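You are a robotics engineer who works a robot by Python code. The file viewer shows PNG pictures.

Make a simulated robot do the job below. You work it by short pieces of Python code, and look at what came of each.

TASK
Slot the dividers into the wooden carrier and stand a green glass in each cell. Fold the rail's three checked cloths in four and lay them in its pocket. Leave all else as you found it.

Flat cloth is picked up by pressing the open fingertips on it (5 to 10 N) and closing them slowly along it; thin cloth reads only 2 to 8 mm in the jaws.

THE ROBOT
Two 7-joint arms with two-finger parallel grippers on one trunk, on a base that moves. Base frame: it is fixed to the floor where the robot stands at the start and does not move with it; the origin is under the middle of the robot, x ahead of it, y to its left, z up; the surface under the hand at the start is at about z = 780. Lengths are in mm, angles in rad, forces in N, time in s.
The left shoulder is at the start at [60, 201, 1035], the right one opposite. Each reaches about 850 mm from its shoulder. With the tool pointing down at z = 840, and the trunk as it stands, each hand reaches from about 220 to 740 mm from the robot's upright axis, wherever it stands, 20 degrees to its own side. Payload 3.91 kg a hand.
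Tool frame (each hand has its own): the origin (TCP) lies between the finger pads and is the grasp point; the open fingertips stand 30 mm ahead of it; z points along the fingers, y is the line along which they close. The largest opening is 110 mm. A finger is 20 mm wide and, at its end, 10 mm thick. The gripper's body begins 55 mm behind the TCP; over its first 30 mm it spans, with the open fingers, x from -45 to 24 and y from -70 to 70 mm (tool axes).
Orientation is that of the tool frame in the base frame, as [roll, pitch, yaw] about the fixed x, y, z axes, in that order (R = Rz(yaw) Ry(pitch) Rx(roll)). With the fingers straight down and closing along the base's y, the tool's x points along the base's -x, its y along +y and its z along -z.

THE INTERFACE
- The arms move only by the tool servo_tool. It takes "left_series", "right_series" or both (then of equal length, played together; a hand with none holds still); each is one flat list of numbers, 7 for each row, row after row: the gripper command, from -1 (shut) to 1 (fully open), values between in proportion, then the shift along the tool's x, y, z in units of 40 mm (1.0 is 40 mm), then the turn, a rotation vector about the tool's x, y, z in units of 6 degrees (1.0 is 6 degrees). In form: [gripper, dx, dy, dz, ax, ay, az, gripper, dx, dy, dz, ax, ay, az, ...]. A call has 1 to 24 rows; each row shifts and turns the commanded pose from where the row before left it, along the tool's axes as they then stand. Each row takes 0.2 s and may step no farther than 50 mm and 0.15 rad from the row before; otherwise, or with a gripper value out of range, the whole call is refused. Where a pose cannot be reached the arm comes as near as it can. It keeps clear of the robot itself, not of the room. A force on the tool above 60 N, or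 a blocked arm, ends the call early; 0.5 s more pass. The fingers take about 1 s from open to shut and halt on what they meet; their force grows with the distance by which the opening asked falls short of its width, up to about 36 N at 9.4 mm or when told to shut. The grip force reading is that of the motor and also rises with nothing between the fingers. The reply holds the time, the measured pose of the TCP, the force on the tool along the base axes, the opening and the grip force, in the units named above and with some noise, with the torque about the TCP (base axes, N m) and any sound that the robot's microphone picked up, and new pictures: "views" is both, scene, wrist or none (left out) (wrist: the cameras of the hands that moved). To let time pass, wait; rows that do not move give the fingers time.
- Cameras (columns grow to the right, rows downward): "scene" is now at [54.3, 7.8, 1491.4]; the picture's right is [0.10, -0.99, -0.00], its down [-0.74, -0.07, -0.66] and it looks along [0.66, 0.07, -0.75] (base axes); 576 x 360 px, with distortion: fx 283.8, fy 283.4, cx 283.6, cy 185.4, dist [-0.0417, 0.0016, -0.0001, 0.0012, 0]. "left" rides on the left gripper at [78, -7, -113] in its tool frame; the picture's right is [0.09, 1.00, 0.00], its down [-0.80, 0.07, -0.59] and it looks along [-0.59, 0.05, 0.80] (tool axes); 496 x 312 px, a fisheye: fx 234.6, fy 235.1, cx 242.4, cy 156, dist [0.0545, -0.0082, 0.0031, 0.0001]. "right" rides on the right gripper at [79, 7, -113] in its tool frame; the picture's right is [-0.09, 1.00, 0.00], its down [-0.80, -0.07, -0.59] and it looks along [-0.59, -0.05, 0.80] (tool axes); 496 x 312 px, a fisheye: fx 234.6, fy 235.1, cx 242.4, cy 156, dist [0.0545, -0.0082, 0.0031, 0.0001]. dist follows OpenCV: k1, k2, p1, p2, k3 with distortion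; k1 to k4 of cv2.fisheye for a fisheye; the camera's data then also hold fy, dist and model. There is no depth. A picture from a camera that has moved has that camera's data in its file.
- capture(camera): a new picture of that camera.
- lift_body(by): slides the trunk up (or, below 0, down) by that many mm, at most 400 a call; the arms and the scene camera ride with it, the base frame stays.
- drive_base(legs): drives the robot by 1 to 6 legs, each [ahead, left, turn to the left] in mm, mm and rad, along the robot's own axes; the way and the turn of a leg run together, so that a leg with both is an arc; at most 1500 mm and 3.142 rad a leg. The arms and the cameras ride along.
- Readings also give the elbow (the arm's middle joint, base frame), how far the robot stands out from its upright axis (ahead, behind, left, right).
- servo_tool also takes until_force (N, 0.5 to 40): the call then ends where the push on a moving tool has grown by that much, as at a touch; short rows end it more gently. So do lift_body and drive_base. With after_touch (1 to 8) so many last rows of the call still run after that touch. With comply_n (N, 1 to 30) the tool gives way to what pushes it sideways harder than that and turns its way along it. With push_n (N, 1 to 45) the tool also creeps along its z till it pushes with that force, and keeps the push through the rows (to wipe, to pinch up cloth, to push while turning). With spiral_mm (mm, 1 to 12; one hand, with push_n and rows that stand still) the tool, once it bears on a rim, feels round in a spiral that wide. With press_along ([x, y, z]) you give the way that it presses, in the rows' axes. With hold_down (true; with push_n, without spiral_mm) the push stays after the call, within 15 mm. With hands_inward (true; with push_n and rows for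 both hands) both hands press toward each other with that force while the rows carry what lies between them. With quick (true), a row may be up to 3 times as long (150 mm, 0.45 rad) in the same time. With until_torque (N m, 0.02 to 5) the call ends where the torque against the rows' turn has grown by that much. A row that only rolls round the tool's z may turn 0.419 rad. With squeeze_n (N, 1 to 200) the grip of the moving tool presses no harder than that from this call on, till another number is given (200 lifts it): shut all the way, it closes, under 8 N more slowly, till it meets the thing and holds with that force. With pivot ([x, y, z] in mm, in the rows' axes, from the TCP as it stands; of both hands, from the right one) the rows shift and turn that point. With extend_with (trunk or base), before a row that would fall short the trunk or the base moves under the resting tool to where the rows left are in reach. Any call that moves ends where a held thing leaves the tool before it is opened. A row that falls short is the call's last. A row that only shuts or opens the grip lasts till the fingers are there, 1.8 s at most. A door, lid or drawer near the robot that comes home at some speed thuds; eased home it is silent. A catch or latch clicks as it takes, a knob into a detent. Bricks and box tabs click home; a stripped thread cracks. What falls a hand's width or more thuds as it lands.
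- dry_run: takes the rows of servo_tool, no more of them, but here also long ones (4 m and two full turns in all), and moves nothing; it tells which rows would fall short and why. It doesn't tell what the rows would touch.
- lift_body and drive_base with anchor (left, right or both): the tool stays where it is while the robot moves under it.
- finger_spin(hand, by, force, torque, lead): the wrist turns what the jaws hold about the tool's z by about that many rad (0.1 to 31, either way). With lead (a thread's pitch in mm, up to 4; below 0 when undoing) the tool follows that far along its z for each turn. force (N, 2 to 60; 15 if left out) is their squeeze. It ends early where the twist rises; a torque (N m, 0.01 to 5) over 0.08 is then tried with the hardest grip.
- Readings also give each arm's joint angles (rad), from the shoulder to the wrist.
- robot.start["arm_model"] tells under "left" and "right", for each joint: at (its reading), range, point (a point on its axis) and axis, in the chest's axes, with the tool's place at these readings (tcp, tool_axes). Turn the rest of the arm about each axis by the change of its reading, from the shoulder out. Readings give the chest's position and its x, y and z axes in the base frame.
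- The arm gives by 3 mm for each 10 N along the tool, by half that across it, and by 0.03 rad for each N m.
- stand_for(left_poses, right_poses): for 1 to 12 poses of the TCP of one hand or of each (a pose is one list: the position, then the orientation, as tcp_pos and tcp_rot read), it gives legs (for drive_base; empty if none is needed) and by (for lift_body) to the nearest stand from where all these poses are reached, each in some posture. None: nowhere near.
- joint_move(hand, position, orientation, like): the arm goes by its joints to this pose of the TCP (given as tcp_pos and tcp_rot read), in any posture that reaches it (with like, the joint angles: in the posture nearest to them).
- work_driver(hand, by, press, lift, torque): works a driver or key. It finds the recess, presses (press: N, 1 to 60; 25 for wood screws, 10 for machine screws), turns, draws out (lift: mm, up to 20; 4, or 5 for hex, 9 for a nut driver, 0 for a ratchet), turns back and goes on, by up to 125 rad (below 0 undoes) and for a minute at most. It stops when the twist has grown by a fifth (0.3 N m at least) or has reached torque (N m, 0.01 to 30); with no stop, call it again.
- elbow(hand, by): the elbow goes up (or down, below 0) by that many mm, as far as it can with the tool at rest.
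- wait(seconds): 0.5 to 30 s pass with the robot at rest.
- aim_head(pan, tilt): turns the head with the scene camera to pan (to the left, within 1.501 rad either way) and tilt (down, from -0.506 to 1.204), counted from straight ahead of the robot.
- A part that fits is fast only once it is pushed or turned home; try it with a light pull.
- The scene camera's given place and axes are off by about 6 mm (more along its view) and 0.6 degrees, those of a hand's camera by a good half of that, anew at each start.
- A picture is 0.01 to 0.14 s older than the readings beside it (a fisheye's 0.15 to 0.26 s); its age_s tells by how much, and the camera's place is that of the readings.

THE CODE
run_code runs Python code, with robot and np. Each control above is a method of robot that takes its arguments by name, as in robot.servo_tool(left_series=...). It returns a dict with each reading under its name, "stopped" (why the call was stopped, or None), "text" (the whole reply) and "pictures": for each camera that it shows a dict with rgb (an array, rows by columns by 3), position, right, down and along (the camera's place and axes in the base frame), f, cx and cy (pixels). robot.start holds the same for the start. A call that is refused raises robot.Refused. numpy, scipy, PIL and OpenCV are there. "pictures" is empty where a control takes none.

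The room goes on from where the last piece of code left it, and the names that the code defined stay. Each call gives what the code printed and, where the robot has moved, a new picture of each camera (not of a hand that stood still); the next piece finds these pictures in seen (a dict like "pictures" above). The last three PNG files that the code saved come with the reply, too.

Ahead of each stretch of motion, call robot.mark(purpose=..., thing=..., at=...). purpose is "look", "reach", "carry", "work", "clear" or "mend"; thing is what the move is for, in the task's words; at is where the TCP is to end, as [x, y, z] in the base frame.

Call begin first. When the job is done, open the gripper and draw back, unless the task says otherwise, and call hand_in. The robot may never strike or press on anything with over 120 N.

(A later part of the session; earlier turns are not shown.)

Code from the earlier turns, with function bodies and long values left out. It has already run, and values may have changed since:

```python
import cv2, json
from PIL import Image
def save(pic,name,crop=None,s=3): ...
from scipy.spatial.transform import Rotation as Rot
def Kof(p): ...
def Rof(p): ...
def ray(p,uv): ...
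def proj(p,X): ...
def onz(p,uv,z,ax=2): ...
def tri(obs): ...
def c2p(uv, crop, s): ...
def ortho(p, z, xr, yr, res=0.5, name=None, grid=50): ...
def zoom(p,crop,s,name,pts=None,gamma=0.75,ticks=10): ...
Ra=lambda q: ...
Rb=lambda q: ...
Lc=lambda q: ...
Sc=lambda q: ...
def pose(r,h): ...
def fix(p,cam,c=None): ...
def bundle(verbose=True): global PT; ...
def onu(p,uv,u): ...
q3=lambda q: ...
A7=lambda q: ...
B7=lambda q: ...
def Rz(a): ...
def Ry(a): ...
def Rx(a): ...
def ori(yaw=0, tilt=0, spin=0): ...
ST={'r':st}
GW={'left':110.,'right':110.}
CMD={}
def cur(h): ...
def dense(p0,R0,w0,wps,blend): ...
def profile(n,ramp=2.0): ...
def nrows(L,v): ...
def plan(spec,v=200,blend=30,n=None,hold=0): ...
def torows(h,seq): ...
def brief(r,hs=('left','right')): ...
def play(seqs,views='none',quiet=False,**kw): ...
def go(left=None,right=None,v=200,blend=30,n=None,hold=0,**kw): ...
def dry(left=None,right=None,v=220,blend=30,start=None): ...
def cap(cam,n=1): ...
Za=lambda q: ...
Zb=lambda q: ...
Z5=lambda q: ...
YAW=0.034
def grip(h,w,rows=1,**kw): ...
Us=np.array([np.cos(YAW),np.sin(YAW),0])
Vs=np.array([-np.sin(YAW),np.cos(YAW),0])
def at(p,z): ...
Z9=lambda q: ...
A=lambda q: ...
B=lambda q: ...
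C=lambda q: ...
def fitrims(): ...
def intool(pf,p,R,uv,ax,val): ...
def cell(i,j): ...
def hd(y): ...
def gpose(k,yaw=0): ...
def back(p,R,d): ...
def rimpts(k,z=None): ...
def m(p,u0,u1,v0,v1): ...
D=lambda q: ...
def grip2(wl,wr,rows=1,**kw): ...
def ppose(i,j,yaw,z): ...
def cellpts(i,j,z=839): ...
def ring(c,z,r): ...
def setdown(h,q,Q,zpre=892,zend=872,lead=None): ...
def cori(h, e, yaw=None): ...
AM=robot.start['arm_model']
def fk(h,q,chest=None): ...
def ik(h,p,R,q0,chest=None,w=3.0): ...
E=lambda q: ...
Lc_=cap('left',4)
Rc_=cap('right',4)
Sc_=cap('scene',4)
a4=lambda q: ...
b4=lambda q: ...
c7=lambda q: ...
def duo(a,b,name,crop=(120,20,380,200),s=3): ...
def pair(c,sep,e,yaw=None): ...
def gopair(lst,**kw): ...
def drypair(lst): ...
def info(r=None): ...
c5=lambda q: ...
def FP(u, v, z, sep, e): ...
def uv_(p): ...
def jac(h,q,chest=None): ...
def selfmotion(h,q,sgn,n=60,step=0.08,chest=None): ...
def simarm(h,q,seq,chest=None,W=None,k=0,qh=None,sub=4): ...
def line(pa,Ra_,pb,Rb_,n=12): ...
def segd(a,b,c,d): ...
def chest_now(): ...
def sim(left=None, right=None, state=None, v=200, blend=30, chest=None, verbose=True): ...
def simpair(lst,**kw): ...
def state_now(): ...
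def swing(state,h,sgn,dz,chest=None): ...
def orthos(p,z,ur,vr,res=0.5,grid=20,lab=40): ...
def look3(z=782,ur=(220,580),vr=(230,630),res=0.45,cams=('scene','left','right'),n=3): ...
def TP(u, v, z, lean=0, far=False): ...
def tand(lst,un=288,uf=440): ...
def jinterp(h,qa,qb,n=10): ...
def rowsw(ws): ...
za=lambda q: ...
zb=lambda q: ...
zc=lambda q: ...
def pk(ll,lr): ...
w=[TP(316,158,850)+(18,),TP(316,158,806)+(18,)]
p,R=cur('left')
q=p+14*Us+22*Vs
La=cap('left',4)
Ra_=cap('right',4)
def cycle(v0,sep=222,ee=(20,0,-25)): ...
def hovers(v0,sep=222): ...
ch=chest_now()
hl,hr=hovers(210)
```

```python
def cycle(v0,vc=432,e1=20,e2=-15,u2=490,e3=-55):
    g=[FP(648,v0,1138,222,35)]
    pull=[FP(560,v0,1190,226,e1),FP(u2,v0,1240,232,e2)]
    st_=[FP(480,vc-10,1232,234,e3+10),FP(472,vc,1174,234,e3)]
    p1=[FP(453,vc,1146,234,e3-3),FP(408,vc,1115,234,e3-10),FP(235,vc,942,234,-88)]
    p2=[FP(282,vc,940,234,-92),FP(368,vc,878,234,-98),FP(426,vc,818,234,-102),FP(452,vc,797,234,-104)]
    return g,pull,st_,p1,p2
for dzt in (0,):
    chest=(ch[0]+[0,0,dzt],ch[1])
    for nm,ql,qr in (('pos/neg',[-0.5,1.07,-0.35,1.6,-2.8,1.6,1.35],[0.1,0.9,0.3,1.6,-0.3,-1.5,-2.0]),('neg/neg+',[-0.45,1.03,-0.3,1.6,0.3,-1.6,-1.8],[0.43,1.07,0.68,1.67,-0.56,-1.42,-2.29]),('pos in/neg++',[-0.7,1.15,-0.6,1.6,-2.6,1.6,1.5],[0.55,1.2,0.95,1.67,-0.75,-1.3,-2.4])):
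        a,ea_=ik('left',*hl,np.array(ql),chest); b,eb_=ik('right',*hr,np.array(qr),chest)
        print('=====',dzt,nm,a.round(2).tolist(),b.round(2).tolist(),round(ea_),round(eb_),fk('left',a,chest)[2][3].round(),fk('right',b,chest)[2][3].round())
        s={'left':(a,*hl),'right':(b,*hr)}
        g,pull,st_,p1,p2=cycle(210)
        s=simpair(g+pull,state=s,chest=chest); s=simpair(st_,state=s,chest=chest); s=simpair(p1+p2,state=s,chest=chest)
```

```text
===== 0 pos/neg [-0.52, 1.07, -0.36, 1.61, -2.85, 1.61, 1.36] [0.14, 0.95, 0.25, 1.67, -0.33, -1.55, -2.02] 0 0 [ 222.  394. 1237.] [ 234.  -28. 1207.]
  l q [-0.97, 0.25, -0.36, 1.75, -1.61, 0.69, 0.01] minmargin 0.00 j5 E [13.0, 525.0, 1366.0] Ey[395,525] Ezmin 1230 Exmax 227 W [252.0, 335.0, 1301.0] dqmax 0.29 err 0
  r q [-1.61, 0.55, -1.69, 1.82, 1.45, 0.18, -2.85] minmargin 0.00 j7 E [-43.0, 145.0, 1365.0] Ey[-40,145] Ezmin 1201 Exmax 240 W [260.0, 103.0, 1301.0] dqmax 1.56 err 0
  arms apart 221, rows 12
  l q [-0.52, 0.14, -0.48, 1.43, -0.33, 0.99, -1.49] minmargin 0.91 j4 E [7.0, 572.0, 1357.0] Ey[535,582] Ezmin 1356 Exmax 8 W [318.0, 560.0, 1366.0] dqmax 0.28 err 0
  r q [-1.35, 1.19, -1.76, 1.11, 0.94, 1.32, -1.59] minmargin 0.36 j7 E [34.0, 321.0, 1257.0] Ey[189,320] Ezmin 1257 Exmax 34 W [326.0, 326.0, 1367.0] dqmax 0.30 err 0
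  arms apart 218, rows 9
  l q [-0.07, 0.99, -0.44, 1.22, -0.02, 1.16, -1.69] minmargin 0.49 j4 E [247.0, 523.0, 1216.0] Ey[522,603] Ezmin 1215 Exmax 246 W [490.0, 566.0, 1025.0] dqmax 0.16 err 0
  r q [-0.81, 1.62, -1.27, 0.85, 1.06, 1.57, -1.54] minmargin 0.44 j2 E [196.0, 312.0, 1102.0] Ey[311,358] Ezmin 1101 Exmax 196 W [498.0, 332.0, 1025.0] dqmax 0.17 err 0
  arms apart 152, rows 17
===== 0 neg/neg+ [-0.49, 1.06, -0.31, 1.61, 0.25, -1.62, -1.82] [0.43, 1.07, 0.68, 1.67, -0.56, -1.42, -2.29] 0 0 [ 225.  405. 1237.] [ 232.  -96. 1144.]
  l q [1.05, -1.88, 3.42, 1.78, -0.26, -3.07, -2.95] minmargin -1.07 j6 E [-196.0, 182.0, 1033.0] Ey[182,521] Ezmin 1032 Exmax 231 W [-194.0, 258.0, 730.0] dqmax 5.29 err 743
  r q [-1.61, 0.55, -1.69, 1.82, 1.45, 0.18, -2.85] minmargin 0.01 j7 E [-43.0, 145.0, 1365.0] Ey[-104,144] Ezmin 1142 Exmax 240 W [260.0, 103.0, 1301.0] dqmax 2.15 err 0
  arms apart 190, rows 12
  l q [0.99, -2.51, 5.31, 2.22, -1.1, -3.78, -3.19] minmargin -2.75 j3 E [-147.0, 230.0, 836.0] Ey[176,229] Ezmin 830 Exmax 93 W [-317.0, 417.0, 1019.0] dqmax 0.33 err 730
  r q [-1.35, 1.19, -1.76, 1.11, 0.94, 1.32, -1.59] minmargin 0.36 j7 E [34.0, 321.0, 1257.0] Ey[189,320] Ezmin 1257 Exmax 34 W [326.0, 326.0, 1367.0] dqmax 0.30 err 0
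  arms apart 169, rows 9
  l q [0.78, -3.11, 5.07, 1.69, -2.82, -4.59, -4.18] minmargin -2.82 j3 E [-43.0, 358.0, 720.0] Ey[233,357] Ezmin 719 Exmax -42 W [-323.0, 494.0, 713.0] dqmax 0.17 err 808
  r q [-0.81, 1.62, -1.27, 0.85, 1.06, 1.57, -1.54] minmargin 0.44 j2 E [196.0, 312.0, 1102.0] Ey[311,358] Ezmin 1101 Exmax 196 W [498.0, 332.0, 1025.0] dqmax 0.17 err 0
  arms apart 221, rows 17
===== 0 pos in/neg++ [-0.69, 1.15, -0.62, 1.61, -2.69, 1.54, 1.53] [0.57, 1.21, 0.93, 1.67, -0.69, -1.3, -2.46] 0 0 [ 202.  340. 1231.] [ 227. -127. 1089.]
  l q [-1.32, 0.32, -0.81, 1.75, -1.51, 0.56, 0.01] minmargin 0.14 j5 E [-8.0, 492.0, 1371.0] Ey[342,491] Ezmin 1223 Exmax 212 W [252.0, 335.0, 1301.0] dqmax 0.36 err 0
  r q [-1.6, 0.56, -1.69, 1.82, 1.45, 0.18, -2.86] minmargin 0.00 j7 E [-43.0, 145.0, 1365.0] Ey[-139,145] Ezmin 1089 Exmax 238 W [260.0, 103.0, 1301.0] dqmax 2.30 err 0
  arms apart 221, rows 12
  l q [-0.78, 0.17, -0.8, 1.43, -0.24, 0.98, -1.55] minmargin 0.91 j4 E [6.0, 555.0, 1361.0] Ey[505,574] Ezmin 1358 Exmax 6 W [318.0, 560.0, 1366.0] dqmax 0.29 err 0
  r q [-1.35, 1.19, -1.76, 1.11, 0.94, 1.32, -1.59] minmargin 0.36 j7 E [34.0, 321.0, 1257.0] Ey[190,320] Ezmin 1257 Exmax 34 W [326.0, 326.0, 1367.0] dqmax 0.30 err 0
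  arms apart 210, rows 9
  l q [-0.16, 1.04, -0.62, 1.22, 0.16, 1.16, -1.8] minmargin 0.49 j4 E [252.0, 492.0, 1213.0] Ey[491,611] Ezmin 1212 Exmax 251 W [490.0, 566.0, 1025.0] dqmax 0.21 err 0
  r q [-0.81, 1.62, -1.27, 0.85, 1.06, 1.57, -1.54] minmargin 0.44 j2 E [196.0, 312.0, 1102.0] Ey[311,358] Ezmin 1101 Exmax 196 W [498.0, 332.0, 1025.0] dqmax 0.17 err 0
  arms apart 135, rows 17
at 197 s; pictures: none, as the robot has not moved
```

```python
SP={'left':-1,'right':1}
def cori(h,e,yaw=None): return ori(YAW if yaw is None else yaw,np.radians(90+e),SP[h]*np.pi/2)
def evalarm(h,q,paths,chest,pose0=None):
    p,R=pose0 if pose0 is not None else fk(h,q,chest)[:2]; Qs=[q]
    for wps in paths:
        CMD[h]=(p,R)
        try: seq=plan({h:wps},220,30)[h]
        finally: CMD.clear()
        o=simarm(h,Qs[-1],[(p,R,0)]+seq,chest,sub=2); Qs+=[x[0] for x in o]; p,R=seq[-1][:2]
    Qs=np.array(Qs); rg_=np.array(AM[h]['range']); mg=np.minimum(Qs-rg_[:,0],rg_[:,1]-Qs); mg[:,3]=np.minimum(mg[:,3]+0.2,1)
    E_=np.array([fk(h,x,chest)[2][3] for x in Qs]); head=chest[0]+[30,0,430]
    return dict(mg=round(mg.min(),2),j=int(mg.min(0).argmin()+1),dq=round(np.abs(np.diff(Qs,axis=0)).max(),2),Ey=(int(E_[:,1].min()),int(E_[:,1].max())),Ezmin=int(E_[:,2].min()),head=int(np.linalg.norm(E_-head,axis=1).min()),qend=Qs[-1].round(2).tolist(),Eend=E_[-1].round().tolist())
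def postures(h,p,R,chest):
    out=[]
    for base in ([-0.5,1.07,-0.4],[-0.1,0.95,0],[0.25,1.0,0.5],[0.55,1.2,0.95]):
        for w in ([0,-1.5,-1.8],[0,-1.5,1.3],[-2.6,1.5,1.3],[-2.6,1.5,-1.8],[2.6,1.5,1.3],[2.6,1.5,-1.8]):
            q,er=ik(h,p,R,np.array(base+[1.6]+w),chest,w=1.0)
            if er<2 and all(np.abs(q-o).max()>0.2 for o in out): out.append(q)
    return out
def survey(h,v0,chest,sides=(-1,1),**kw):
    i=0 if h=='left' else 1; keep=SP[h]
    for sp in sides:
        SP[h]=sp; hv=hovers(v0)[i]; g,pull,st_,p1,p2=cycle(v0,**kw)
        paths=[[pair(*a)[i] for a in x] for x in (g+pull,st_,p1+p2)]
        for q in postures(h,*hv,chest):
            e=evalarm(h,q,paths,chest,hv)
            if e['mg']>0.02: print(h,'spin',sp,q.round(2).tolist(),e)
    SP[h]=keep
survey('right',210,ch); survey('left',210,ch)
```

```text
right spin -1 [0.53, 1.16, 0.85, 1.67, -0.65, -1.35, 0.74] {'mg': np.float64(0.44), 'j': 6, 'dq': np.float64(0.36), 'Ey': (-129, 98), 'Ezmin': 1078, 'head': 365, 'qend': [-0.11, 1.47, 0.87, 0.85, 2.08, -1.57, -0.76], 'Eend': [297.0, 99.0, 1078.0]}
right spin -1 [-0.09, 0.93, -0.07, 1.67, -0.16, -1.6, 1.32] {'mg': np.float64(0.11), 'j': 5, 'dq': np.float64(0.46), 'Ey': (-28, 155), 'Ezmin': 1147, 'head': 274, 'qend': [-0.35, 1.34, 0.17, 0.85, 2.76, -1.37, -0.99], 'Eend': [272.0, 155.0, 1147.0]}
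right spin -1 [0.67, 1.36, 1.13, 1.67, -0.8, -1.17, 0.54] {'mg': np.float64(0.34), 'j': 6, 'dq': np.float64(0.31), 'Ey': (-162, 93), 'Ezmin': 1031, 'head': 399, 'qend': [-0.08, 1.52, 1.01, 0.85, 1.94, -1.63, -0.73], 'Eend': [300.0, 93.0, 1058.0]}
right spin -1 [0.16, 0.95, 0.28, 1.67, -0.34, -1.54, 1.1] {'mg': np.float64(0.36), 'j': 5, 'dq': np.float64(0.43), 'Ey': (-44, 126), 'Ezmin': 1123, 'head': 317, 'qend': [-0.24, 1.37, 0.47, 0.85, 2.46, -1.43, -0.87], 'Eend': [285.0, 126.0, 1124.0]}
right spin -1 [0.74, 1.57, 1.37, 1.67, -0.92, -0.99, 0.35] {'mg': np.float64(0.19), 'j': 6, 'dq': np.float64(0.28), 'Ey': (-173, 90), 'Ezmin': 955, 'head': 426, 'qend': [-0.04, 1.6, 1.22, 0.85, 1.75, -1.72, -0.71], 'Eend': [301.0, 90.0, 1029.0]}
right spin -1 [0.37, 1.03, 0.59, 1.67, -0.51, -1.46, 0.91] {'mg': np.float64(0.5), 'j': 6, 'dq': np.float64(0.4), 'Ey': (-90, 108), 'Ezmin': 1098, 'head': 348, 'qend': [-0.16, 1.43, 0.7, 0.85, 2.24, -1.51, -0.8], 'Eend': [293.0, 108.0, 1099.0]}
right spin 1 [-0.32, 0.98, -0.4, 1.67, 0.03, -1.61, -1.61] {'mg': np.float64(0.11), 'j': 7, 'dq': np.float64(0.67), 'Ey': (-3, 358), 'Ezmin': 1102, 'head': 143, 'qend': [-0.81, 1.62, -1.27, 0.85, 1.05, 1.57, -1.54], 'Eend': [196.0, 312.0, 1102.0]}
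right spin 1 [-0.8, 1.51, -1.3, 1.67, 0.64, -1.36, -0.9] {'mg': np.float64(0.55), 'j': 2, 'dq': np.float64(0.27), 'Ey': (64, 296), 'Ezmin': 1136, 'head': 159, 'qend': [-0.57, 1.36, -0.39, 0.85, 0.17, 1.34, -1.22], 'Eend': [241.0, 220.0, 1162.0]}
left spin -1 [-0.95, 1.45, -1.1, 1.61, 0.78, -1.3, -1.27] {'mg': np.float64(0.59), 'j': 1, 'dq': np.float64(0.28), 'Ey': (236, 467), 'Ezmin': 1165, 'head': 137, 'qend': [-0.28, 1.13, -0.89, 1.22, 0.42, 1.2, -1.96], 'Eend': [259.0, 449.0, 1199.0]}
left spin -1 [-0.57, 1.09, -0.43, 1.61, -2.81, 1.6, 1.41] {'mg': np.float64(0.03), 'j': 5, 'dq': np.float64(0.33), 'Ey': (379, 605), 'Ezmin': 1215, 'head': 256, 'qend': [-0.1, 1.0, -0.5, 1.22, 0.04, 1.16, -1.73], 'Eend': [248.0, 513.0, 1215.0]}
left spin 1 [0.32, 1.3, 0.89, 1.61, -0.55, -1.49, 0.49] {'mg': np.float64(0.26), 'j': 6, 'dq': np.float64(0.23), 'Ey': (592, 798), 'Ezmin': 1036, 'head': 479, 'qend': [0.72, 1.33, 1.27, 1.22, 1.71, -1.75, -1.05], 'Eend': [213.0, 709.0, 1036.0]}
left spin 1 [-0.26, 1.03, 0.01, 1.61, 0.05, -1.65, 1.11] {'mg': np.float64(0.06), 'j': 5, 'dq': np.float64(0.32), 'Ey': (467, 595), 'Ezmin': 1207, 'head': 313, 'qend': [0.13, 0.95, -0.06, 1.22, 2.8, -1.19, -1.5], 'Eend': [237.0, 579.0, 1208.0]}
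left spin 1 [-0.04, 1.06, 0.33, 1.61, -0.16, -1.64, 0.9] {'mg': np.float64(0.11), 'j': 5, 'dq': np.float64(0.31), 'Ey': (519, 642), 'Ezmin': 1182, 'head': 328, 'qend': [0.33, 0.97, 0.31, 1.22, 2.49, -1.28, -1.33], 'Eend': [229.0, 630.0, 1183.0]}
at 197 s; pictures: none, as the robot has not moved
```

```python
SP['right']=-1
hl,hr=hovers(210)
for mid in ([],[([430,300,1030],cori('left',-30))],[([450,230,1030],cori('left',-20))]):
    sim(left=mid+[hl])
qr,er=ik('right',*hr,np.array([0.37,1.03,0.59,1.67,-0.51,-1.46,0.91]))
jinterp('right',ST['r']['right_joint angles'],qr,8)
```

```text
l q [-1.02, 1.6, -1.28, 1.62, -2.25, 1.17, 2.0] minmargin 0.46 j2 E [141.0, 206.0, 1124.0] Ey[197,380] Ezmin 1124 Exmax 141 W [386.0, 335.0, 981.0] dqmax 0.14 err 2
  arms apart 142, rows 23
  l q [-0.71, 1.16, -0.65, 1.62, -2.67, 1.54, 1.55] minmargin 0.19 j5 E [199.0, 334.0, 1230.0] Ey[333,398] Ezmin 1230 Exmax 198 W [386.0, 335.0, 981.0] dqmax 0.26 err 2
  arms apart 158, rows 27
  l q [-0.84, 1.27, -0.86, 1.62, -2.53, 1.45, 1.7] minmargin 0.33 j5 E [180.0, 288.0, 1210.0] Ey[285,380] Ezmin 1210 Exmax 180 W [386.0, 335.0, 981.0] dqmax 0.25 err 2
  arms apart 134, rows 26
   tip [473.0, 106.0, 937.0] W [470.0, 104.0, 1171.0] E [223.0, -86.0, 1178.0]
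   tip [517.0, 161.0, 926.0] W [466.0, 109.0, 1146.0] E [224.0, -85.0, 1175.0]
   tip [555.0, 208.0, 934.0] W [460.0, 113.0, 1121.0] E [225.0, -85.0, 1173.0]
   tip [588.0, 239.0, 958.0] W [453.0, 116.0, 1096.0] E [226.0, -85.0, 1171.0]
   tip [613.0, 250.0, 992.0] W [444.0, 118.0, 1071.0] E [228.0, -84.0, 1169.0]
   tip [630.0, 238.0, 1030.0] W [434.0, 118.0, 1047.0] E [229.0, -84.0, 1167.0]
   tip [634.0, 206.0, 1066.0] W [423.0, 117.0, 1024.0] E [230.0, -84.0, 1165.0]
   tip [622.0, 157.0, 1095.0] W [410.0, 115.0, 1001.0] E [232.0, -83.0, 1163.0]
   tip [592.0, 99.0, 1115.0] W [396.0, 112.0, 980.0] E [233.0, -83.0, 1161.0]
at 197 s; pictures: none, as the robot has not moved
```

```python
wl=[(np.array([440,395,1040.]),cori('left',-25),70)]
s=sim(left=wl); d=dry(left=wl)
mr=pair(*FP(548,210,1092,222,30))[1]
qr,er=ik('right',*mr,np.array([0.37,1.03,0.59,1.75,-0.51,-1.46,0.91])); print(qr.round(2).tolist(),er)
jinterp('right',ST['r']['right_joint angles'],qr,6)
s['right']=(qr,*mr); s=sim(left=[hl],right=[hr],state=s)
g,pull,st_,p1,p2=cycle(210); s=simpair(g+pull,state=s); s=simpair(st_,state=s); s=simpair(p1+p2,state=s)
```

```text
l q [-0.9, 0.47, -0.62, 2.13, -2.38, 0.53, 0.98] minmargin 0.48 j5 E [60.0, 470.0, 1359.0] Ey[384,470] Ezmin 1314 Exmax 128 W [252.0, 389.0, 1127.0] dqmax 0.28 err 2
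  arms apart 160, rows 18
every row is in reach
[0.42, 0.98, 0.59, 1.88, -0.45, -1.53, 0.86] 0.008567115890739007
   tip [473.0, 106.0, 937.0] W [470.0, 104.0, 1171.0] E [223.0, -86.0, 1178.0]
   tip [520.0, 182.0, 924.0] W [457.0, 113.0, 1135.0] E [222.0, -88.0, 1177.0]
   tip [556.0, 239.0, 943.0] W [440.0, 119.0, 1099.0] E [221.0, -89.0, 1176.0]
   tip [582.0, 261.0, 983.0] W [420.0, 121.0, 1064.0] E [220.0, -91.0, 1175.0]
   tip [594.0, 240.0, 1029.0] W [397.0, 120.0, 1031.0] E [220.0, -93.0, 1174.0]
   tip [586.0, 181.0, 1067.0] W [370.0, 116.0, 1001.0] E [219.0, -95.0, 1174.0]
   tip [548.0, 99.0, 1092.0] W [341.0, 111.0, 975.0] E [218.0, -97.0, 1173.0]
  l q [-0.63, 1.11, -0.53, 1.62, -2.75, 1.58, 1.47] minmargin 0.11 j5 E [209.0, 361.0, 1236.0] Ey[360,467] Ezmin 1236 Exmax 208 W [386.0, 335.0, 981.0] dqmax 0.14 err 2
  r q [0.37, 1.03, 0.59, 1.67, -0.5, -1.46, 0.91] minmargin 0.48 j6 E [233.0, -83.0, 1161.0] Ey[-96,-82] Ezmin 1160 Exmax 232 W [396.0, 112.0, 980.0] dqmax 0.02 err 0
  arms apart 222, rows 11
  l q [-1.17, 0.28, -0.61, 1.75, -1.57, 0.63, 0.01] minmargin 0.09 j5 E [1.0, 511.0, 1369.0] Ey[362,510] Ezmin 1229 Exmax 217 W [250.0, 335.0, 1301.0] dqmax 0.33 err 2
  r q [0.25, 0.08, 0.67, 1.82, 1.47, -0.47, -0.18] minmargin 0.59 j6 E [-11.0, -46.0, 1348.0] Ey[-89,-45] Ezmin 1158 Exmax 240 W [260.0, 103.0, 1301.0] dqmax 0.38 err 0
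  arms apart 222, rows 12
  l q [-0.69, 0.15, -0.69, 1.43, -0.28, 0.98, -1.52] minmargin 0.90 j4 E [4.0, 563.0, 1360.0] Ey[522,579] Ezmin 1357 Exmax 4 W [316.0, 561.0, 1367.0] dqmax 0.28 err 2
  r q [-0.35, 0.73, 0.81, 1.11, 1.95, -1.46, -0.59] minmargin 0.55 j6 E [174.0, 63.0, 1298.0] Ey[-46,62] Ezmin 1297 Exmax 174 W [326.0, 326.0, 1366.0] dqmax 0.19 err 0
  arms apart 232, rows 9
  l q [-0.14, 1.01, -0.56, 1.23, 0.1, 1.15, -1.77] minmargin 0.48 j4 E [249.0, 503.0, 1216.0] Ey[502,610] Ezmin 1215 Exmax 249 W [488.0, 566.0, 1026.0] dqmax 0.19 err 2
  r q [-0.16, 1.42, 0.7, 0.85, 2.25, -1.5, -0.8] minmargin 0.50 j6 E [293.0, 109.0, 1099.0] Ey[25,108] Ezmin 1099 Exmax 293 W [498.0, 332.0, 1025.0] dqmax 0.17 err 0
  arms apart 231, rows 17
at 197 s; pictures: scene
```

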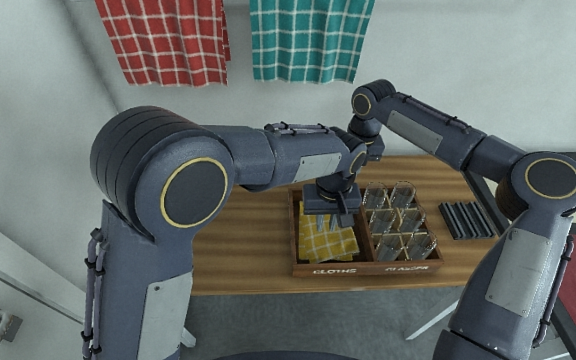

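```python
robot.mark(purpose="reach",thing="teal checked cloth",at=hr[0].tolist())
r=go(left=wl,v=235,quiet=True)
def jm(h,ps,q):
    r=robot.joint_move(hand=h,position=ps[0].tolist(),orientation=Rot.from_matrix(ps[1]).as_euler('xyz').tolist(),like=[float(x) for x in q]); ST['r']=r; brief(r,[h]); info(); return r
assert not r['stopped']
r=jm('right',mr,qr)
assert not r['stopped']
sim(left=[hl],right=[hr])
r=go(left=[hl+(70,)],right=[hr+(70,)],v=230,hold=1); info()
Lc_=cap('left',4); Rc_=cap('right',4); Sc_=cap('scene',4)
zoom(Lc_,(140,0,420,215),5,'a.png'); zoom(Rc_,(140,0,420,215),5,'b.png'); zoom(Sc_,(230,20,400,130),8,'c.png',gamma=0.9)
```

```text
Traceback (most recent call last):
  File "code94", line 7, in <module>
    r=jm('right',mr,qr)
  File "code94", line 5, in jm
    r=robot.joint_move(hand=h,position=ps[0].tolist(),orientation=Rot.from_matrix(ps[1]).as_euler('xyz').tolist(),like=[float(x) for x in q]); ST['r']=r; brief(r,[h]); info(); return r
Refused: it found no way there; nothing moved
at 200 s; pictures: scene, left
```

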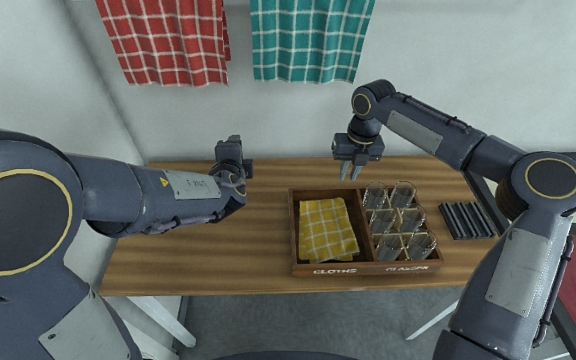

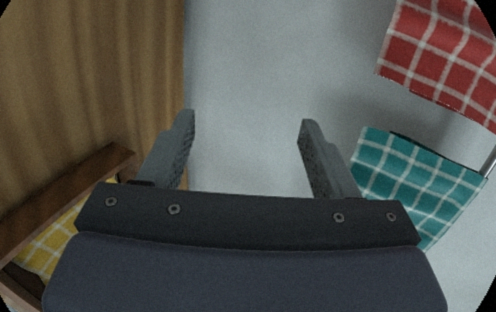

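```python
qa=np.array(ST['r']['right_joint angles']); info()
qm=np.array([0.42,0.92,0.75,1.6,-0.45,-0.45,-0.3]); pm=fk('right',qm)[:2]
jinterp('right',qa,qm,4); jinterp('right',qm,qr,4)
```

```text
J [-0.901, 0.471, -0.627, 2.131, -2.391, 0.525, 0.99] [0.374, 0.974, 1.031, 1.255, -1.042, 1.506, -2.527] E [59.0, 470.0, 1359.0] [222.0, -85.0, 1178.0] base [-94.0, 275.3, -0.003] out [670.0, 290.0, 300.0, 440.0] chest [-94.8, 278.6, 1034.4]
   tip [474.0, 105.0, 936.0] W [470.0, 104.0, 1171.0] E [222.0, -85.0, 1178.0]
   tip [520.0, 180.0, 934.0] W [460.0, 107.0, 1144.0] E [219.0, -88.0, 1181.0]
   tip [563.0, 228.0, 962.0] W [447.0, 106.0, 1116.0] E [215.0, -91.0, 1184.0]
   tip [601.0, 233.0, 1007.0] W [432.0, 104.0, 1088.0] E [211.0, -94.0, 1186.0]
   tip [627.0, 190.0, 1051.0] W [415.0, 98.0, 1062.0] E [208.0, -97.0, 1189.0]
   tip [627.0, 190.0, 1051.0] W [415.0, 98.0, 1062.0] E [208.0, -97.0, 1189.0]
   tip [620.0, 174.0, 1062.0] W [399.0, 103.0, 1037.0] E [210.0, -97.0, 1185.0]
   tip [604.0, 153.0, 1073.0] W [381.0, 107.0, 1015.0] E [213.0, -97.0, 1181.0]
   tip [580.0, 127.0, 1084.0] W [362.0, 109.0, 994.0] E [215.0, -96.0, 1177.0]
   tip [548.0, 100.0, 1092.0] W [341.0, 111.0, 975.0] E [218.0, -96.0, 1173.0]
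at 200 s; pictures: none, as the robot has not moved
```

```python
r=jm('right',pm,qm)
assert not r['stopped'] and r['right_joint angles'][5]<0
s=sim(left=[hl],right=[hr])
```

```text
right pos [ 594.2  197.4 1052.9] rot [1.728, 1.312, 2.231] F [0.1, -0.2, 0.8] T [-0.1, 0.08, 0.0] w 18.2 gf 0.1
t 203.5 stopped None ['stops so far: 1']
J [-0.901, 0.473, -0.625, 2.129, -2.389, 0.527, 0.99] [0.414, 0.913, 0.738, 1.606, -0.463, -0.459, -0.276] E [59.0, 470.0, 1359.0] [206.0, -96.0, 1192.0] base [-94.0, 275.3, -0.003] out [730.0, 290.0, 300.0, 460.0] chest [-94.8, 278.5, 1035.0]
  l q [-0.64, 1.12, -0.53, 1.61, -2.75, 1.57, 1.47] minmargin 0.12 j5 E [208.0, 360.0, 1236.0] Ey[359,467] Ezmin 1236 Exmax 208 W [387.0, 335.0, 982.0] dqmax 0.11 err 2
  r q [0.73, 1.51, 1.3, 1.67, -0.89, -1.05, 0.4] minmargin 0.55 j2 E [214.0, -142.0, 978.0] Ey[-154,-102] Ezmin 978 Exmax 213 W [394.0, 113.0, 981.0] dqmax 0.07 err 2
  arms apart 221, rows 14
at 204 s; pictures: scene, right
```

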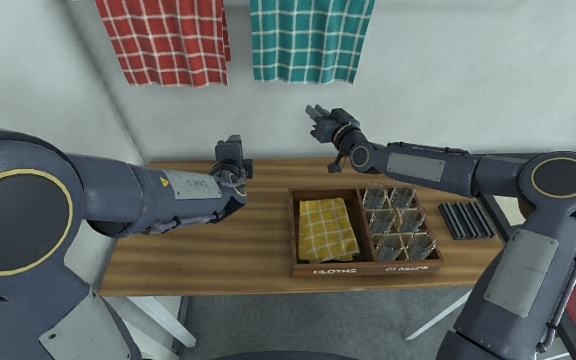

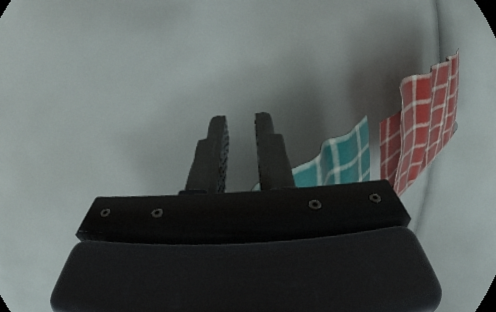

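```python
hr2=pair(*FP(580,210,1108,222,35))[1]
qr,er=ik('right',*hr2,np.array([0.37,1.03,0.59,1.67,-0.51,-1.46,0.91]))
jinterp('right',ST['r']['right_joint angles'],qr,4)
r=jm('right',hr2,qr)
assert not r['stopped']
r=go(left=[hl+(70,)],right=[hr+(70,)],v=230,hold=1); info()
Lc_=cap('left',4); Rc_=cap('right',4); Sc_=cap('scene',4)
zoom(Lc_,(140,0,420,215),5,'a.png'); zoom(Rc_,(140,0,420,215),5,'b.png'); zoom(Sc_,(230,20,400,130),8,'c.png',gamma=0.9)
```

```text
tip [625.0, 191.0, 1053.0] W [413.0, 98.0, 1062.0] E [207.0, -96.0, 1192.0]
   tip [629.0, 172.0, 1069.0] W [408.0, 102.0, 1039.0] E [213.0, -94.0, 1184.0]
   tip [622.0, 149.0, 1084.0] W [401.0, 106.0, 1016.0] E [220.0, -91.0, 1176.0]
   tip [606.0, 125.0, 1098.0] W [393.0, 109.0, 994.0] E [225.0, -89.0, 1168.0]
   tip [580.0, 99.0, 1108.0] W [384.0, 112.0, 973.0] E [231.0, -86.0, 1160.0]
Traceback (most recent call last):
  File "code97", line 5, in <module>
    r=jm('right',hr2,qr)
  File "code94", line 5, in jm
    r=robot.joint_move(hand=h,position=ps[0].tolist(),orientation=Rot.from_matrix(ps[1]).as_euler('xyz').tolist(),like=[float(x) for x in q]); ST['r']=r; brief(r,[h]); info(); return r
Refused: it found no way there; nothing moved
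at 204 s; pictures: scene
```

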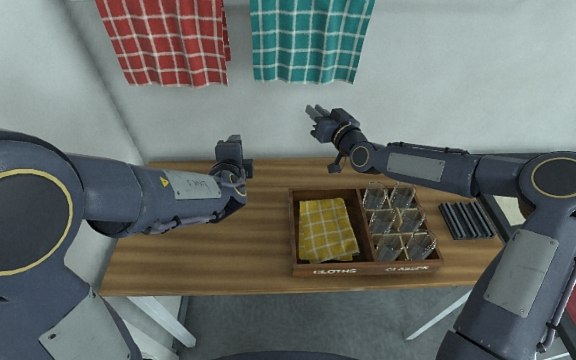

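```python
ps=cap('scene',2); Image.fromarray(cv2.resize(ps['rgb'],None,fx=2,fy=2,interpolation=cv2.INTER_CUBIC)).save('a.png')
pl=cap('left',2); Image.fromarray(cv2.resize(pl['rgb'],None,fx=2,fy=2,interpolation=cv2.INTER_CUBIC)).save('b.png')
pr=cap('right',2); Image.fromarray(cv2.resize(pr['rgb'],None,fx=2,fy=2,interpolation=cv2.INTER_CUBIC)).save('c.png')
print(ST['r']['text'])
```

```text
time_s: 203.5
left_tcp_pos: [440.2, 395.8, 1039.8]
left_tcp_rot: [2.005, 0.002, 1.607]
left_contact_force: [0.3, 0.6, 0.0]
left_ft_torque: [-0.05, 0.0, -0.06]
left_gripper_width: 70.0
left_gripper_force: 0.1
left_joint angles: [-0.901, 0.473, -0.625, 2.129, -2.389, 0.527, 0.99]
left_elbow: [59.0, 470.0, 1359.0]
right_tcp_pos: [594.2, 197.4, 1052.9]
right_tcp_rot: [1.728, 1.312, 2.231]
right_contact_force: [0.1, -0.2, 0.8]
right_ft_torque: [-0.1, 0.08, 0.0]
right_gripper_width: 18.2
right_gripper_force: 0.1
right_joint angles: [0.414, 0.913, 0.738, 1.606, -0.463, -0.459, -0.276]
right_elbow: [206.0, -96.0, 1192.0]
trunk travel left (down, up): [-479.0, 111.0]
robot x, y, heading: [-94.0, 275.3, -0.003]
stands out: [730.0, 290.0, 300.0, 460.0]
chest position: [-94.8, 278.5, 1035.0]
chest axes: [[1.0, -0.0044, -0.0021], [0.0044, 1.0, 0.0004], [0.0021, -0.0004, 1.0]]
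head pan, tilt: [0.002, 0.852]
stops so far: 1
at 204 s; pictures: a.png, b.png, c.png
```

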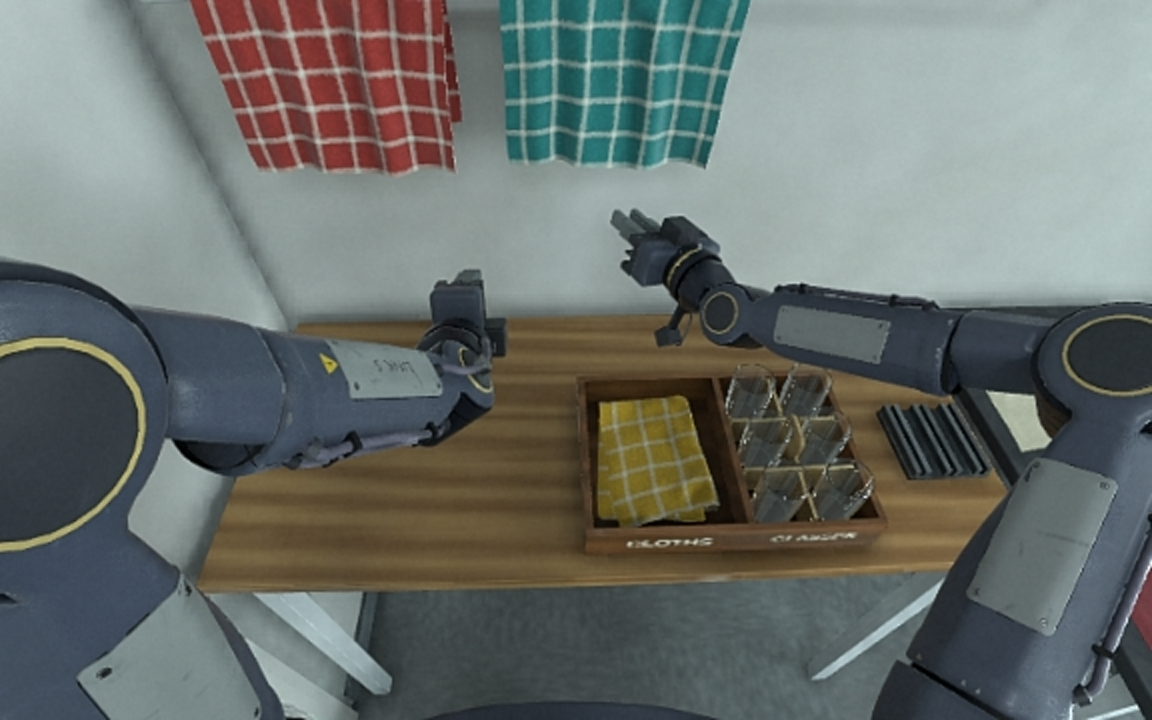

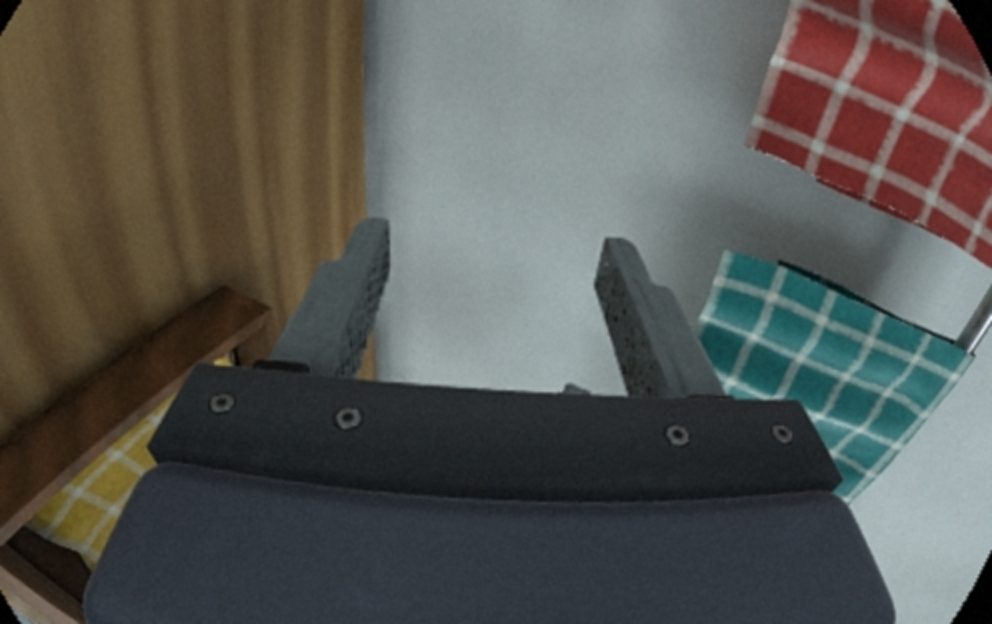

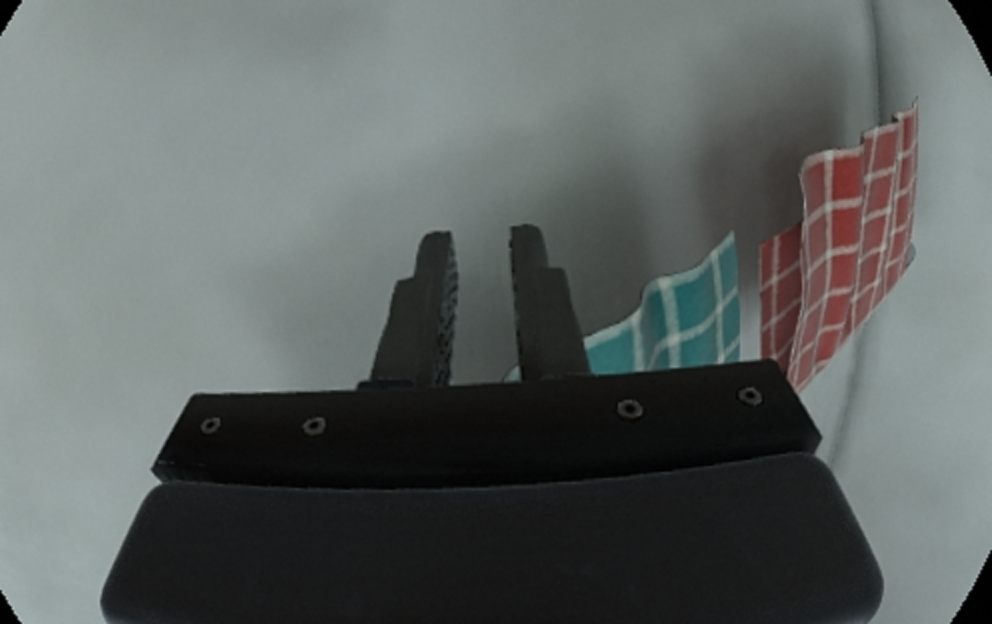

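```python
print(hl,hr,GW,SP)
s=sim(left=[hl+(70,)],right=[hr+(70,)])
dry(left=[hl+(70,)],right=[hr+(70,)])
g,pull,st_,p1,p2=cycle(210)
s1=simpair(g,state=s); s2=simpair(pull,state=s1); s3=simpair(st_,state=s2); s4=simpair(p1,state=s3); s5=simpair(p2,state=s4)
```

```text
(array([ 556.2,  340.1, 1097.8]), array([[-0. , -0.6,  0.8],
       [ 1. , -0. ,  0. ],
       [-0. ,  0.8,  0.6]])) (array([ 563.7,  118.2, 1097.8]), array([[-0. , -0.6,  0.8],
       [ 1. , -0. ,  0. ],
       [-0. ,  0.8,  0.6]])) {'left': 70, 'right': 18} {'left': -1, 'right': -1}
  l q [-0.64, 1.12, -0.53, 1.61, -2.75, 1.57, 1.47] minmargin 0.12 j5 E [208.0, 360.0, 1236.0] Ey[359,467] Ezmin 1236 Exmax 208 W [387.0, 335.0, 982.0] dqmax 0.11 err 2
  r q [0.73, 1.51, 1.3, 1.67, -0.89, -1.05, 0.4] minmargin 0.55 j2 E [214.0, -142.0, 978.0] Ey[-154,-102] Ezmin 978 Exmax 213 W [394.0, 113.0, 981.0] dqmax 0.07 err 2
  arms apart 221, rows 14
every row is in reach
  l q [-0.58, 1.15, -0.55, 1.39, -2.77, 1.4, 1.44] minmargin 0.09 j5 E [222.0, 368.0, 1223.0] Ey[365,368] Ezmin 1222 Exmax 222 W [443.0, 337.0, 1005.0] dqmax 0.09 err 2
  r q [0.61, 1.49, 1.33, 1.44, -0.89, -0.94, 0.49] minmargin 0.57 j2 E [238.0, -114.0, 995.0] Ey[-125,-114] Ezmin 988 Exmax 238 W [450.0, 115.0, 1004.0] dqmax 0.09 err 2
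  arms apart 221, rows 2
  l q [-1.18, 0.28, -0.62, 1.75, -1.56, 0.63, 0.01] minmargin 0.09 j5 E [1.0, 509.0, 1370.0] Ey[370,509] Ezmin 1240 Exmax 209 W [250.0, 335.0, 1302.0] dqmax 0.34 err 2
  r q [0.82, 0.68, 1.77, 1.82, 1.16, -1.12, -0.41] minmargin 0.60 j2 E [106.0, -159.0, 1230.0] Ey[-172,-124] Ezmin 1003 Exmax 232 W [258.0, 103.0, 1302.0] dqmax 0.26 err 2
  arms apart 222, rows 10
  l q [-0.69, 0.15, -0.69, 1.43, -0.28, 0.98, -1.52] minmargin 0.91 j4 E [5.0, 563.0, 1360.0] Ey[521,579] Ezmin 1357 Exmax 5 W [317.0, 561.0, 1368.0] dqmax 0.28 err 2
  r q [-0.2, 0.94, 1.33, 1.12, 1.56, -1.71, -0.53] minmargin 0.30 j6 E [230.0, 57.0, 1242.0] Ey[-148,57] Ezmin 1237 Exmax 229 W [324.0, 327.0, 1367.0] dqmax 0.20 err 2
  arms apart 232, rows 9
  l q [-0.68, -0.06, -0.76, 2.21, -0.48, 0.96, -1.34] minmargin 0.44 j4 E [-50.0, 607.0, 1348.0] Ey[566,610] Ezmin 1346 Exmax 0 W [207.0, 557.0, 1178.0] dqmax 0.10 err 2
  r q [0.04, 1.15, 1.39, 1.9, 1.96, -1.63, 0.15] minmargin 0.24 j6 E [271.0, 17.0, 1161.0] Ey[15,52] Ezmin 1160 Exmax 270 W [214.0, 323.0, 1178.0] dqmax 0.11 err 2
  arms apart 233, rows 10
  l q [-0.14, 1.02, -0.56, 1.23, 0.1, 1.16, -1.77] minmargin 0.50 j4 E [249.0, 503.0, 1216.0] Ey[502,590] Ezmin 1216 Exmax 249 W [488.0, 566.0, 1026.0] dqmax 0.18 err 2
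  r q [-0.04, 1.57, 1.15, 0.86, 1.81, -1.69, -0.71] minmargin 0.32 j6 E [300.0, 90.0, 1039.0] Ey[14,89] Ezmin 1039 Exmax 300 W [496.0, 333.0, 1026.0] dqmax 0.17 err 2
  arms apart 230, rows 9
at 204 s; pictures: scene
```

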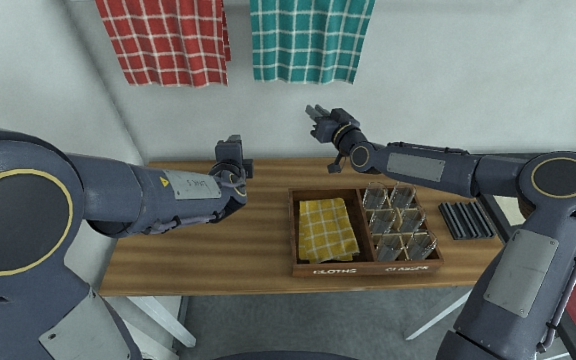

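```python
robot.mark(purpose='reach',thing='teal checked cloth',at=[float(x) for x in hl[0]])
r=go(left=[hl+(70,)],right=[hr+(70,)]); info()
P={c:fix(cap(c,3),c) for c in('scene','left','right')}
zoom(P['scene'],(220,0,400,120),6,'a.png'); zoom(P['left'],(120,0,496,230),3,'b.png'); zoom(P['right'],(120,0,496,230),3,'c.png')
```

```text
left pos [ 555.6  339.5 1098. ] rot [0.956, -0.002, 1.6] F [0.9, 0.1, -0.1] T [-0.02, -0.1, 0.01] w 70.0 gf 0.1
right pos [ 563.7  118.4 1098.1] rot [0.96, 0.003, 1.599] F [-0.1, -0.3, 0.7] T [-0.1, 0.08, 0.01] w 70.0 gf 0.1
t 206.8 stopped None ["left joints allow a turn about the tool's z of: [5.236, -1.571]", "right joints allow a turn about the tool's z of: [2.967, -4.887]", 'stops so far: 1']
J [-0.717, 1.161, -0.656, 1.62, -2.67, 1.538, 1.559] [0.724, 1.508, 1.307, 1.674, -0.883, -1.045, 0.389] E [197.0, 334.0, 1230.0] [214.0, -141.0, 977.0] base [-94.0, 275.3, -0.003] out [710.0, 290.0, 300.0, 490.0] chest [-94.3, 278.0, 1033.4]
at 207 s; pictures: scene, right, left, a.png, b.png, c.png
```

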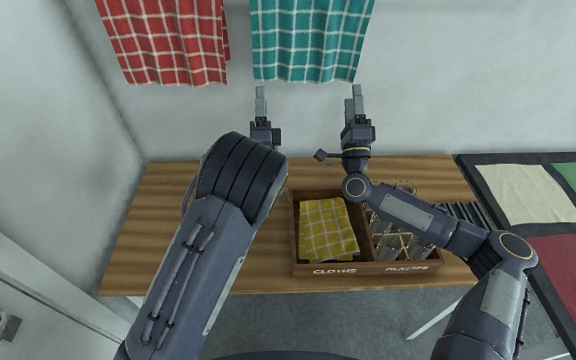

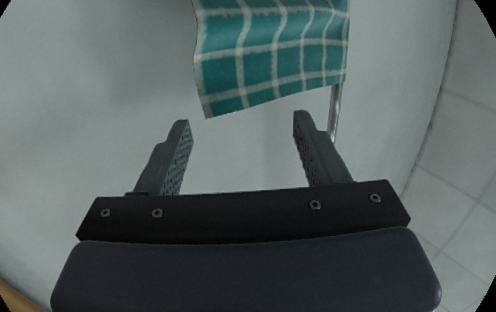

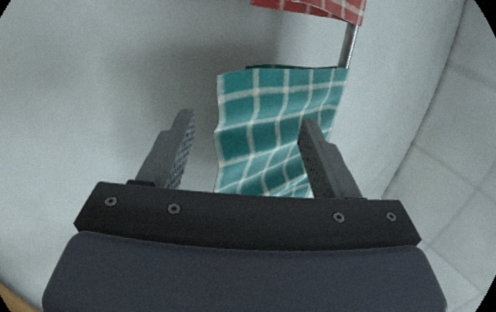

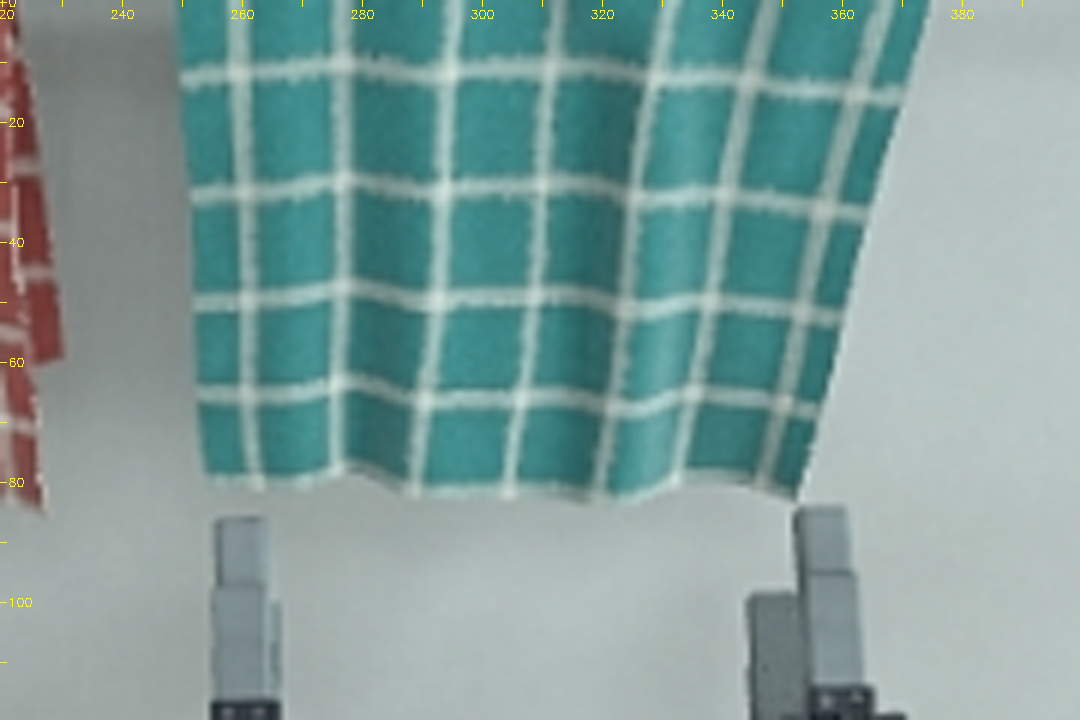

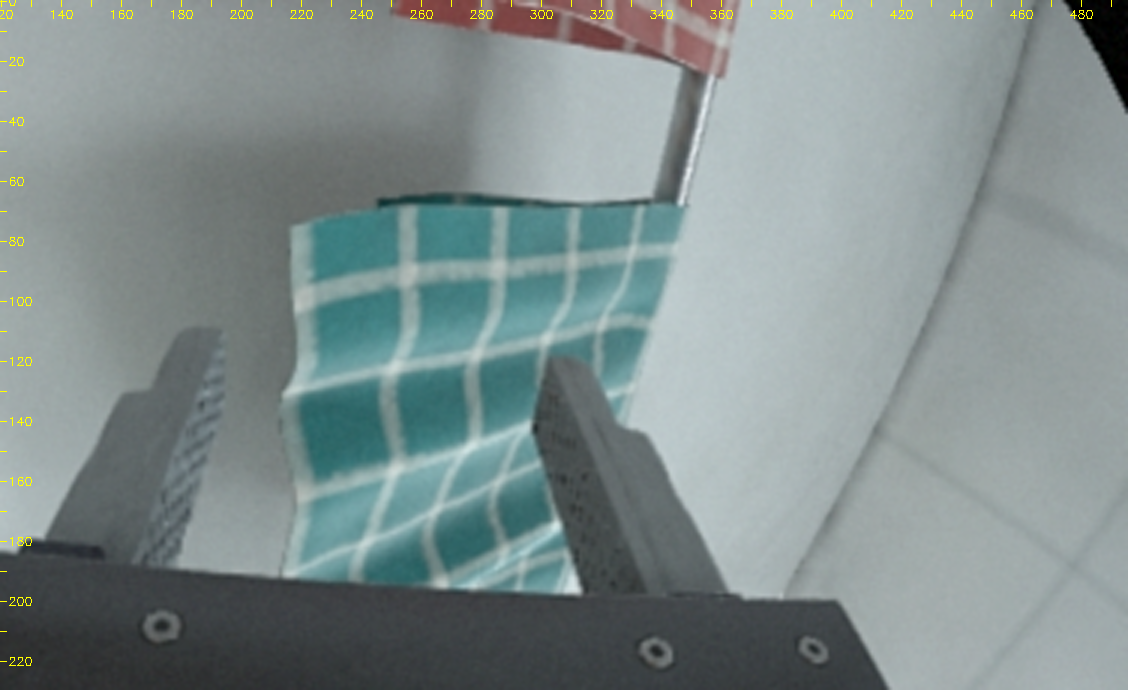

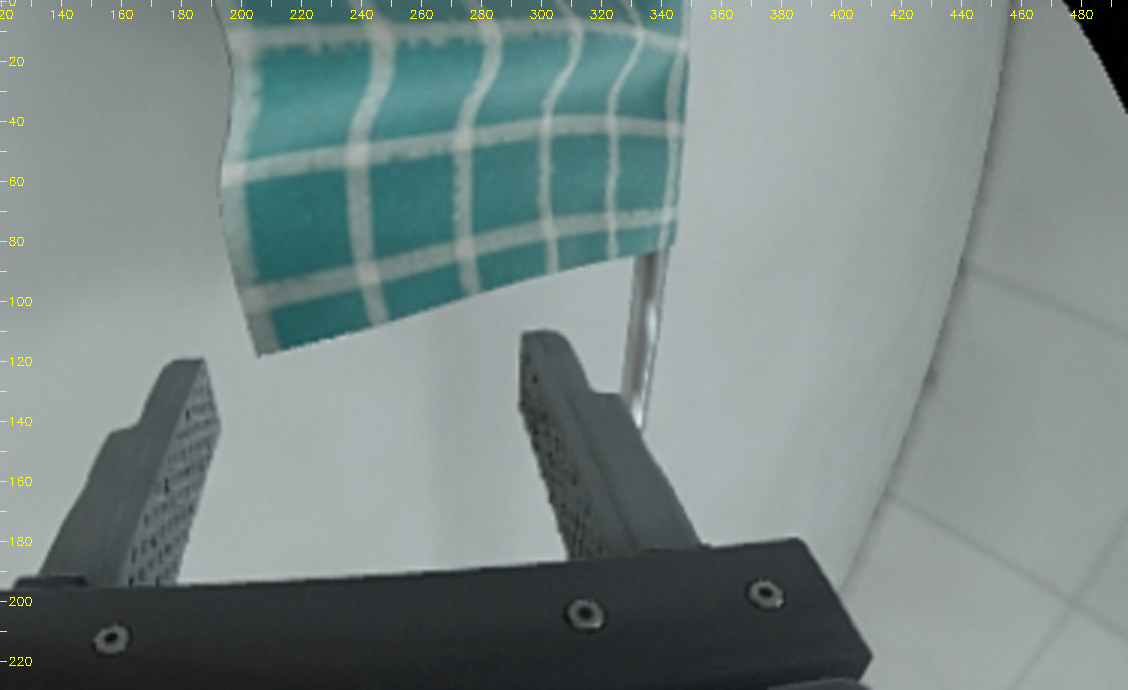

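```python
T={}
for nm,c,a,b in [('L1','left',(261,65.5),(255,90)),('L0','left',(262,81.2),(217.5,99)),('Lc','left',(253.5,80.5),(216.5,75)),('L0b','left',(275.7,78.8),(213.5,131)),('L2','left',(261,49.5),(286,88)),
                 ('R1','right',(350.5,67.7),(242.5,92)),('R0','right',(346.5,81),(200,100.5)),('Rc','right',(352.5,83.3),(205,118.5)),('R0b','right',(332.5,80.5),(193.5,58.5)),('R2','right',(353.5,51.3),(275,82))]:
    X,e=tri([(P['scene'],a),(P[c],b)]); T[nm]=X; print(nm,X.round(1),np.round(uv_(X),1),e)
```

```text
L1 [ 633.9  339.5 1161.8] [ 645.1  317.7 1161.8] [0.45, 1.13]
L0 [ 632.7  338.7 1120.8] [ 643.9  317.  1120.8] [0.11, 0.31]
Lc [ 635.5  359.8 1121.2] [ 647.3  338.  1121.2] [0.14, 0.43]
L0b [ 641.3  303.5 1122. ] [ 651.2  281.5 1122. ] [0.22, 0.59]
L2 [ 631.9  337.  1201.3] [ 643.   315.3 1201.3] [0.53, 1.15]
R1 [ 639.8  120.3 1152.4] [ 643.5   98.5 1152.4] [0.61, 1.59]
R0 [ 647.9  122.6 1112.5] [ 651.7  100.5 1112.5] [0.52, 1.51]
Rc [ 640.   108.1 1110.6] [ 643.3   86.3 1110.6] [0.56, 1.62]
R0b [ 647.5  159.6 1113.9] [ 652.5  137.5 1113.9] [0.7, 2.16]
R2 [ 639.8  119.9 1192.9] [ 643.5   98.1 1192.9] [0.65, 1.5]
at 207 s; pictures: none, as the robot has not moved
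```

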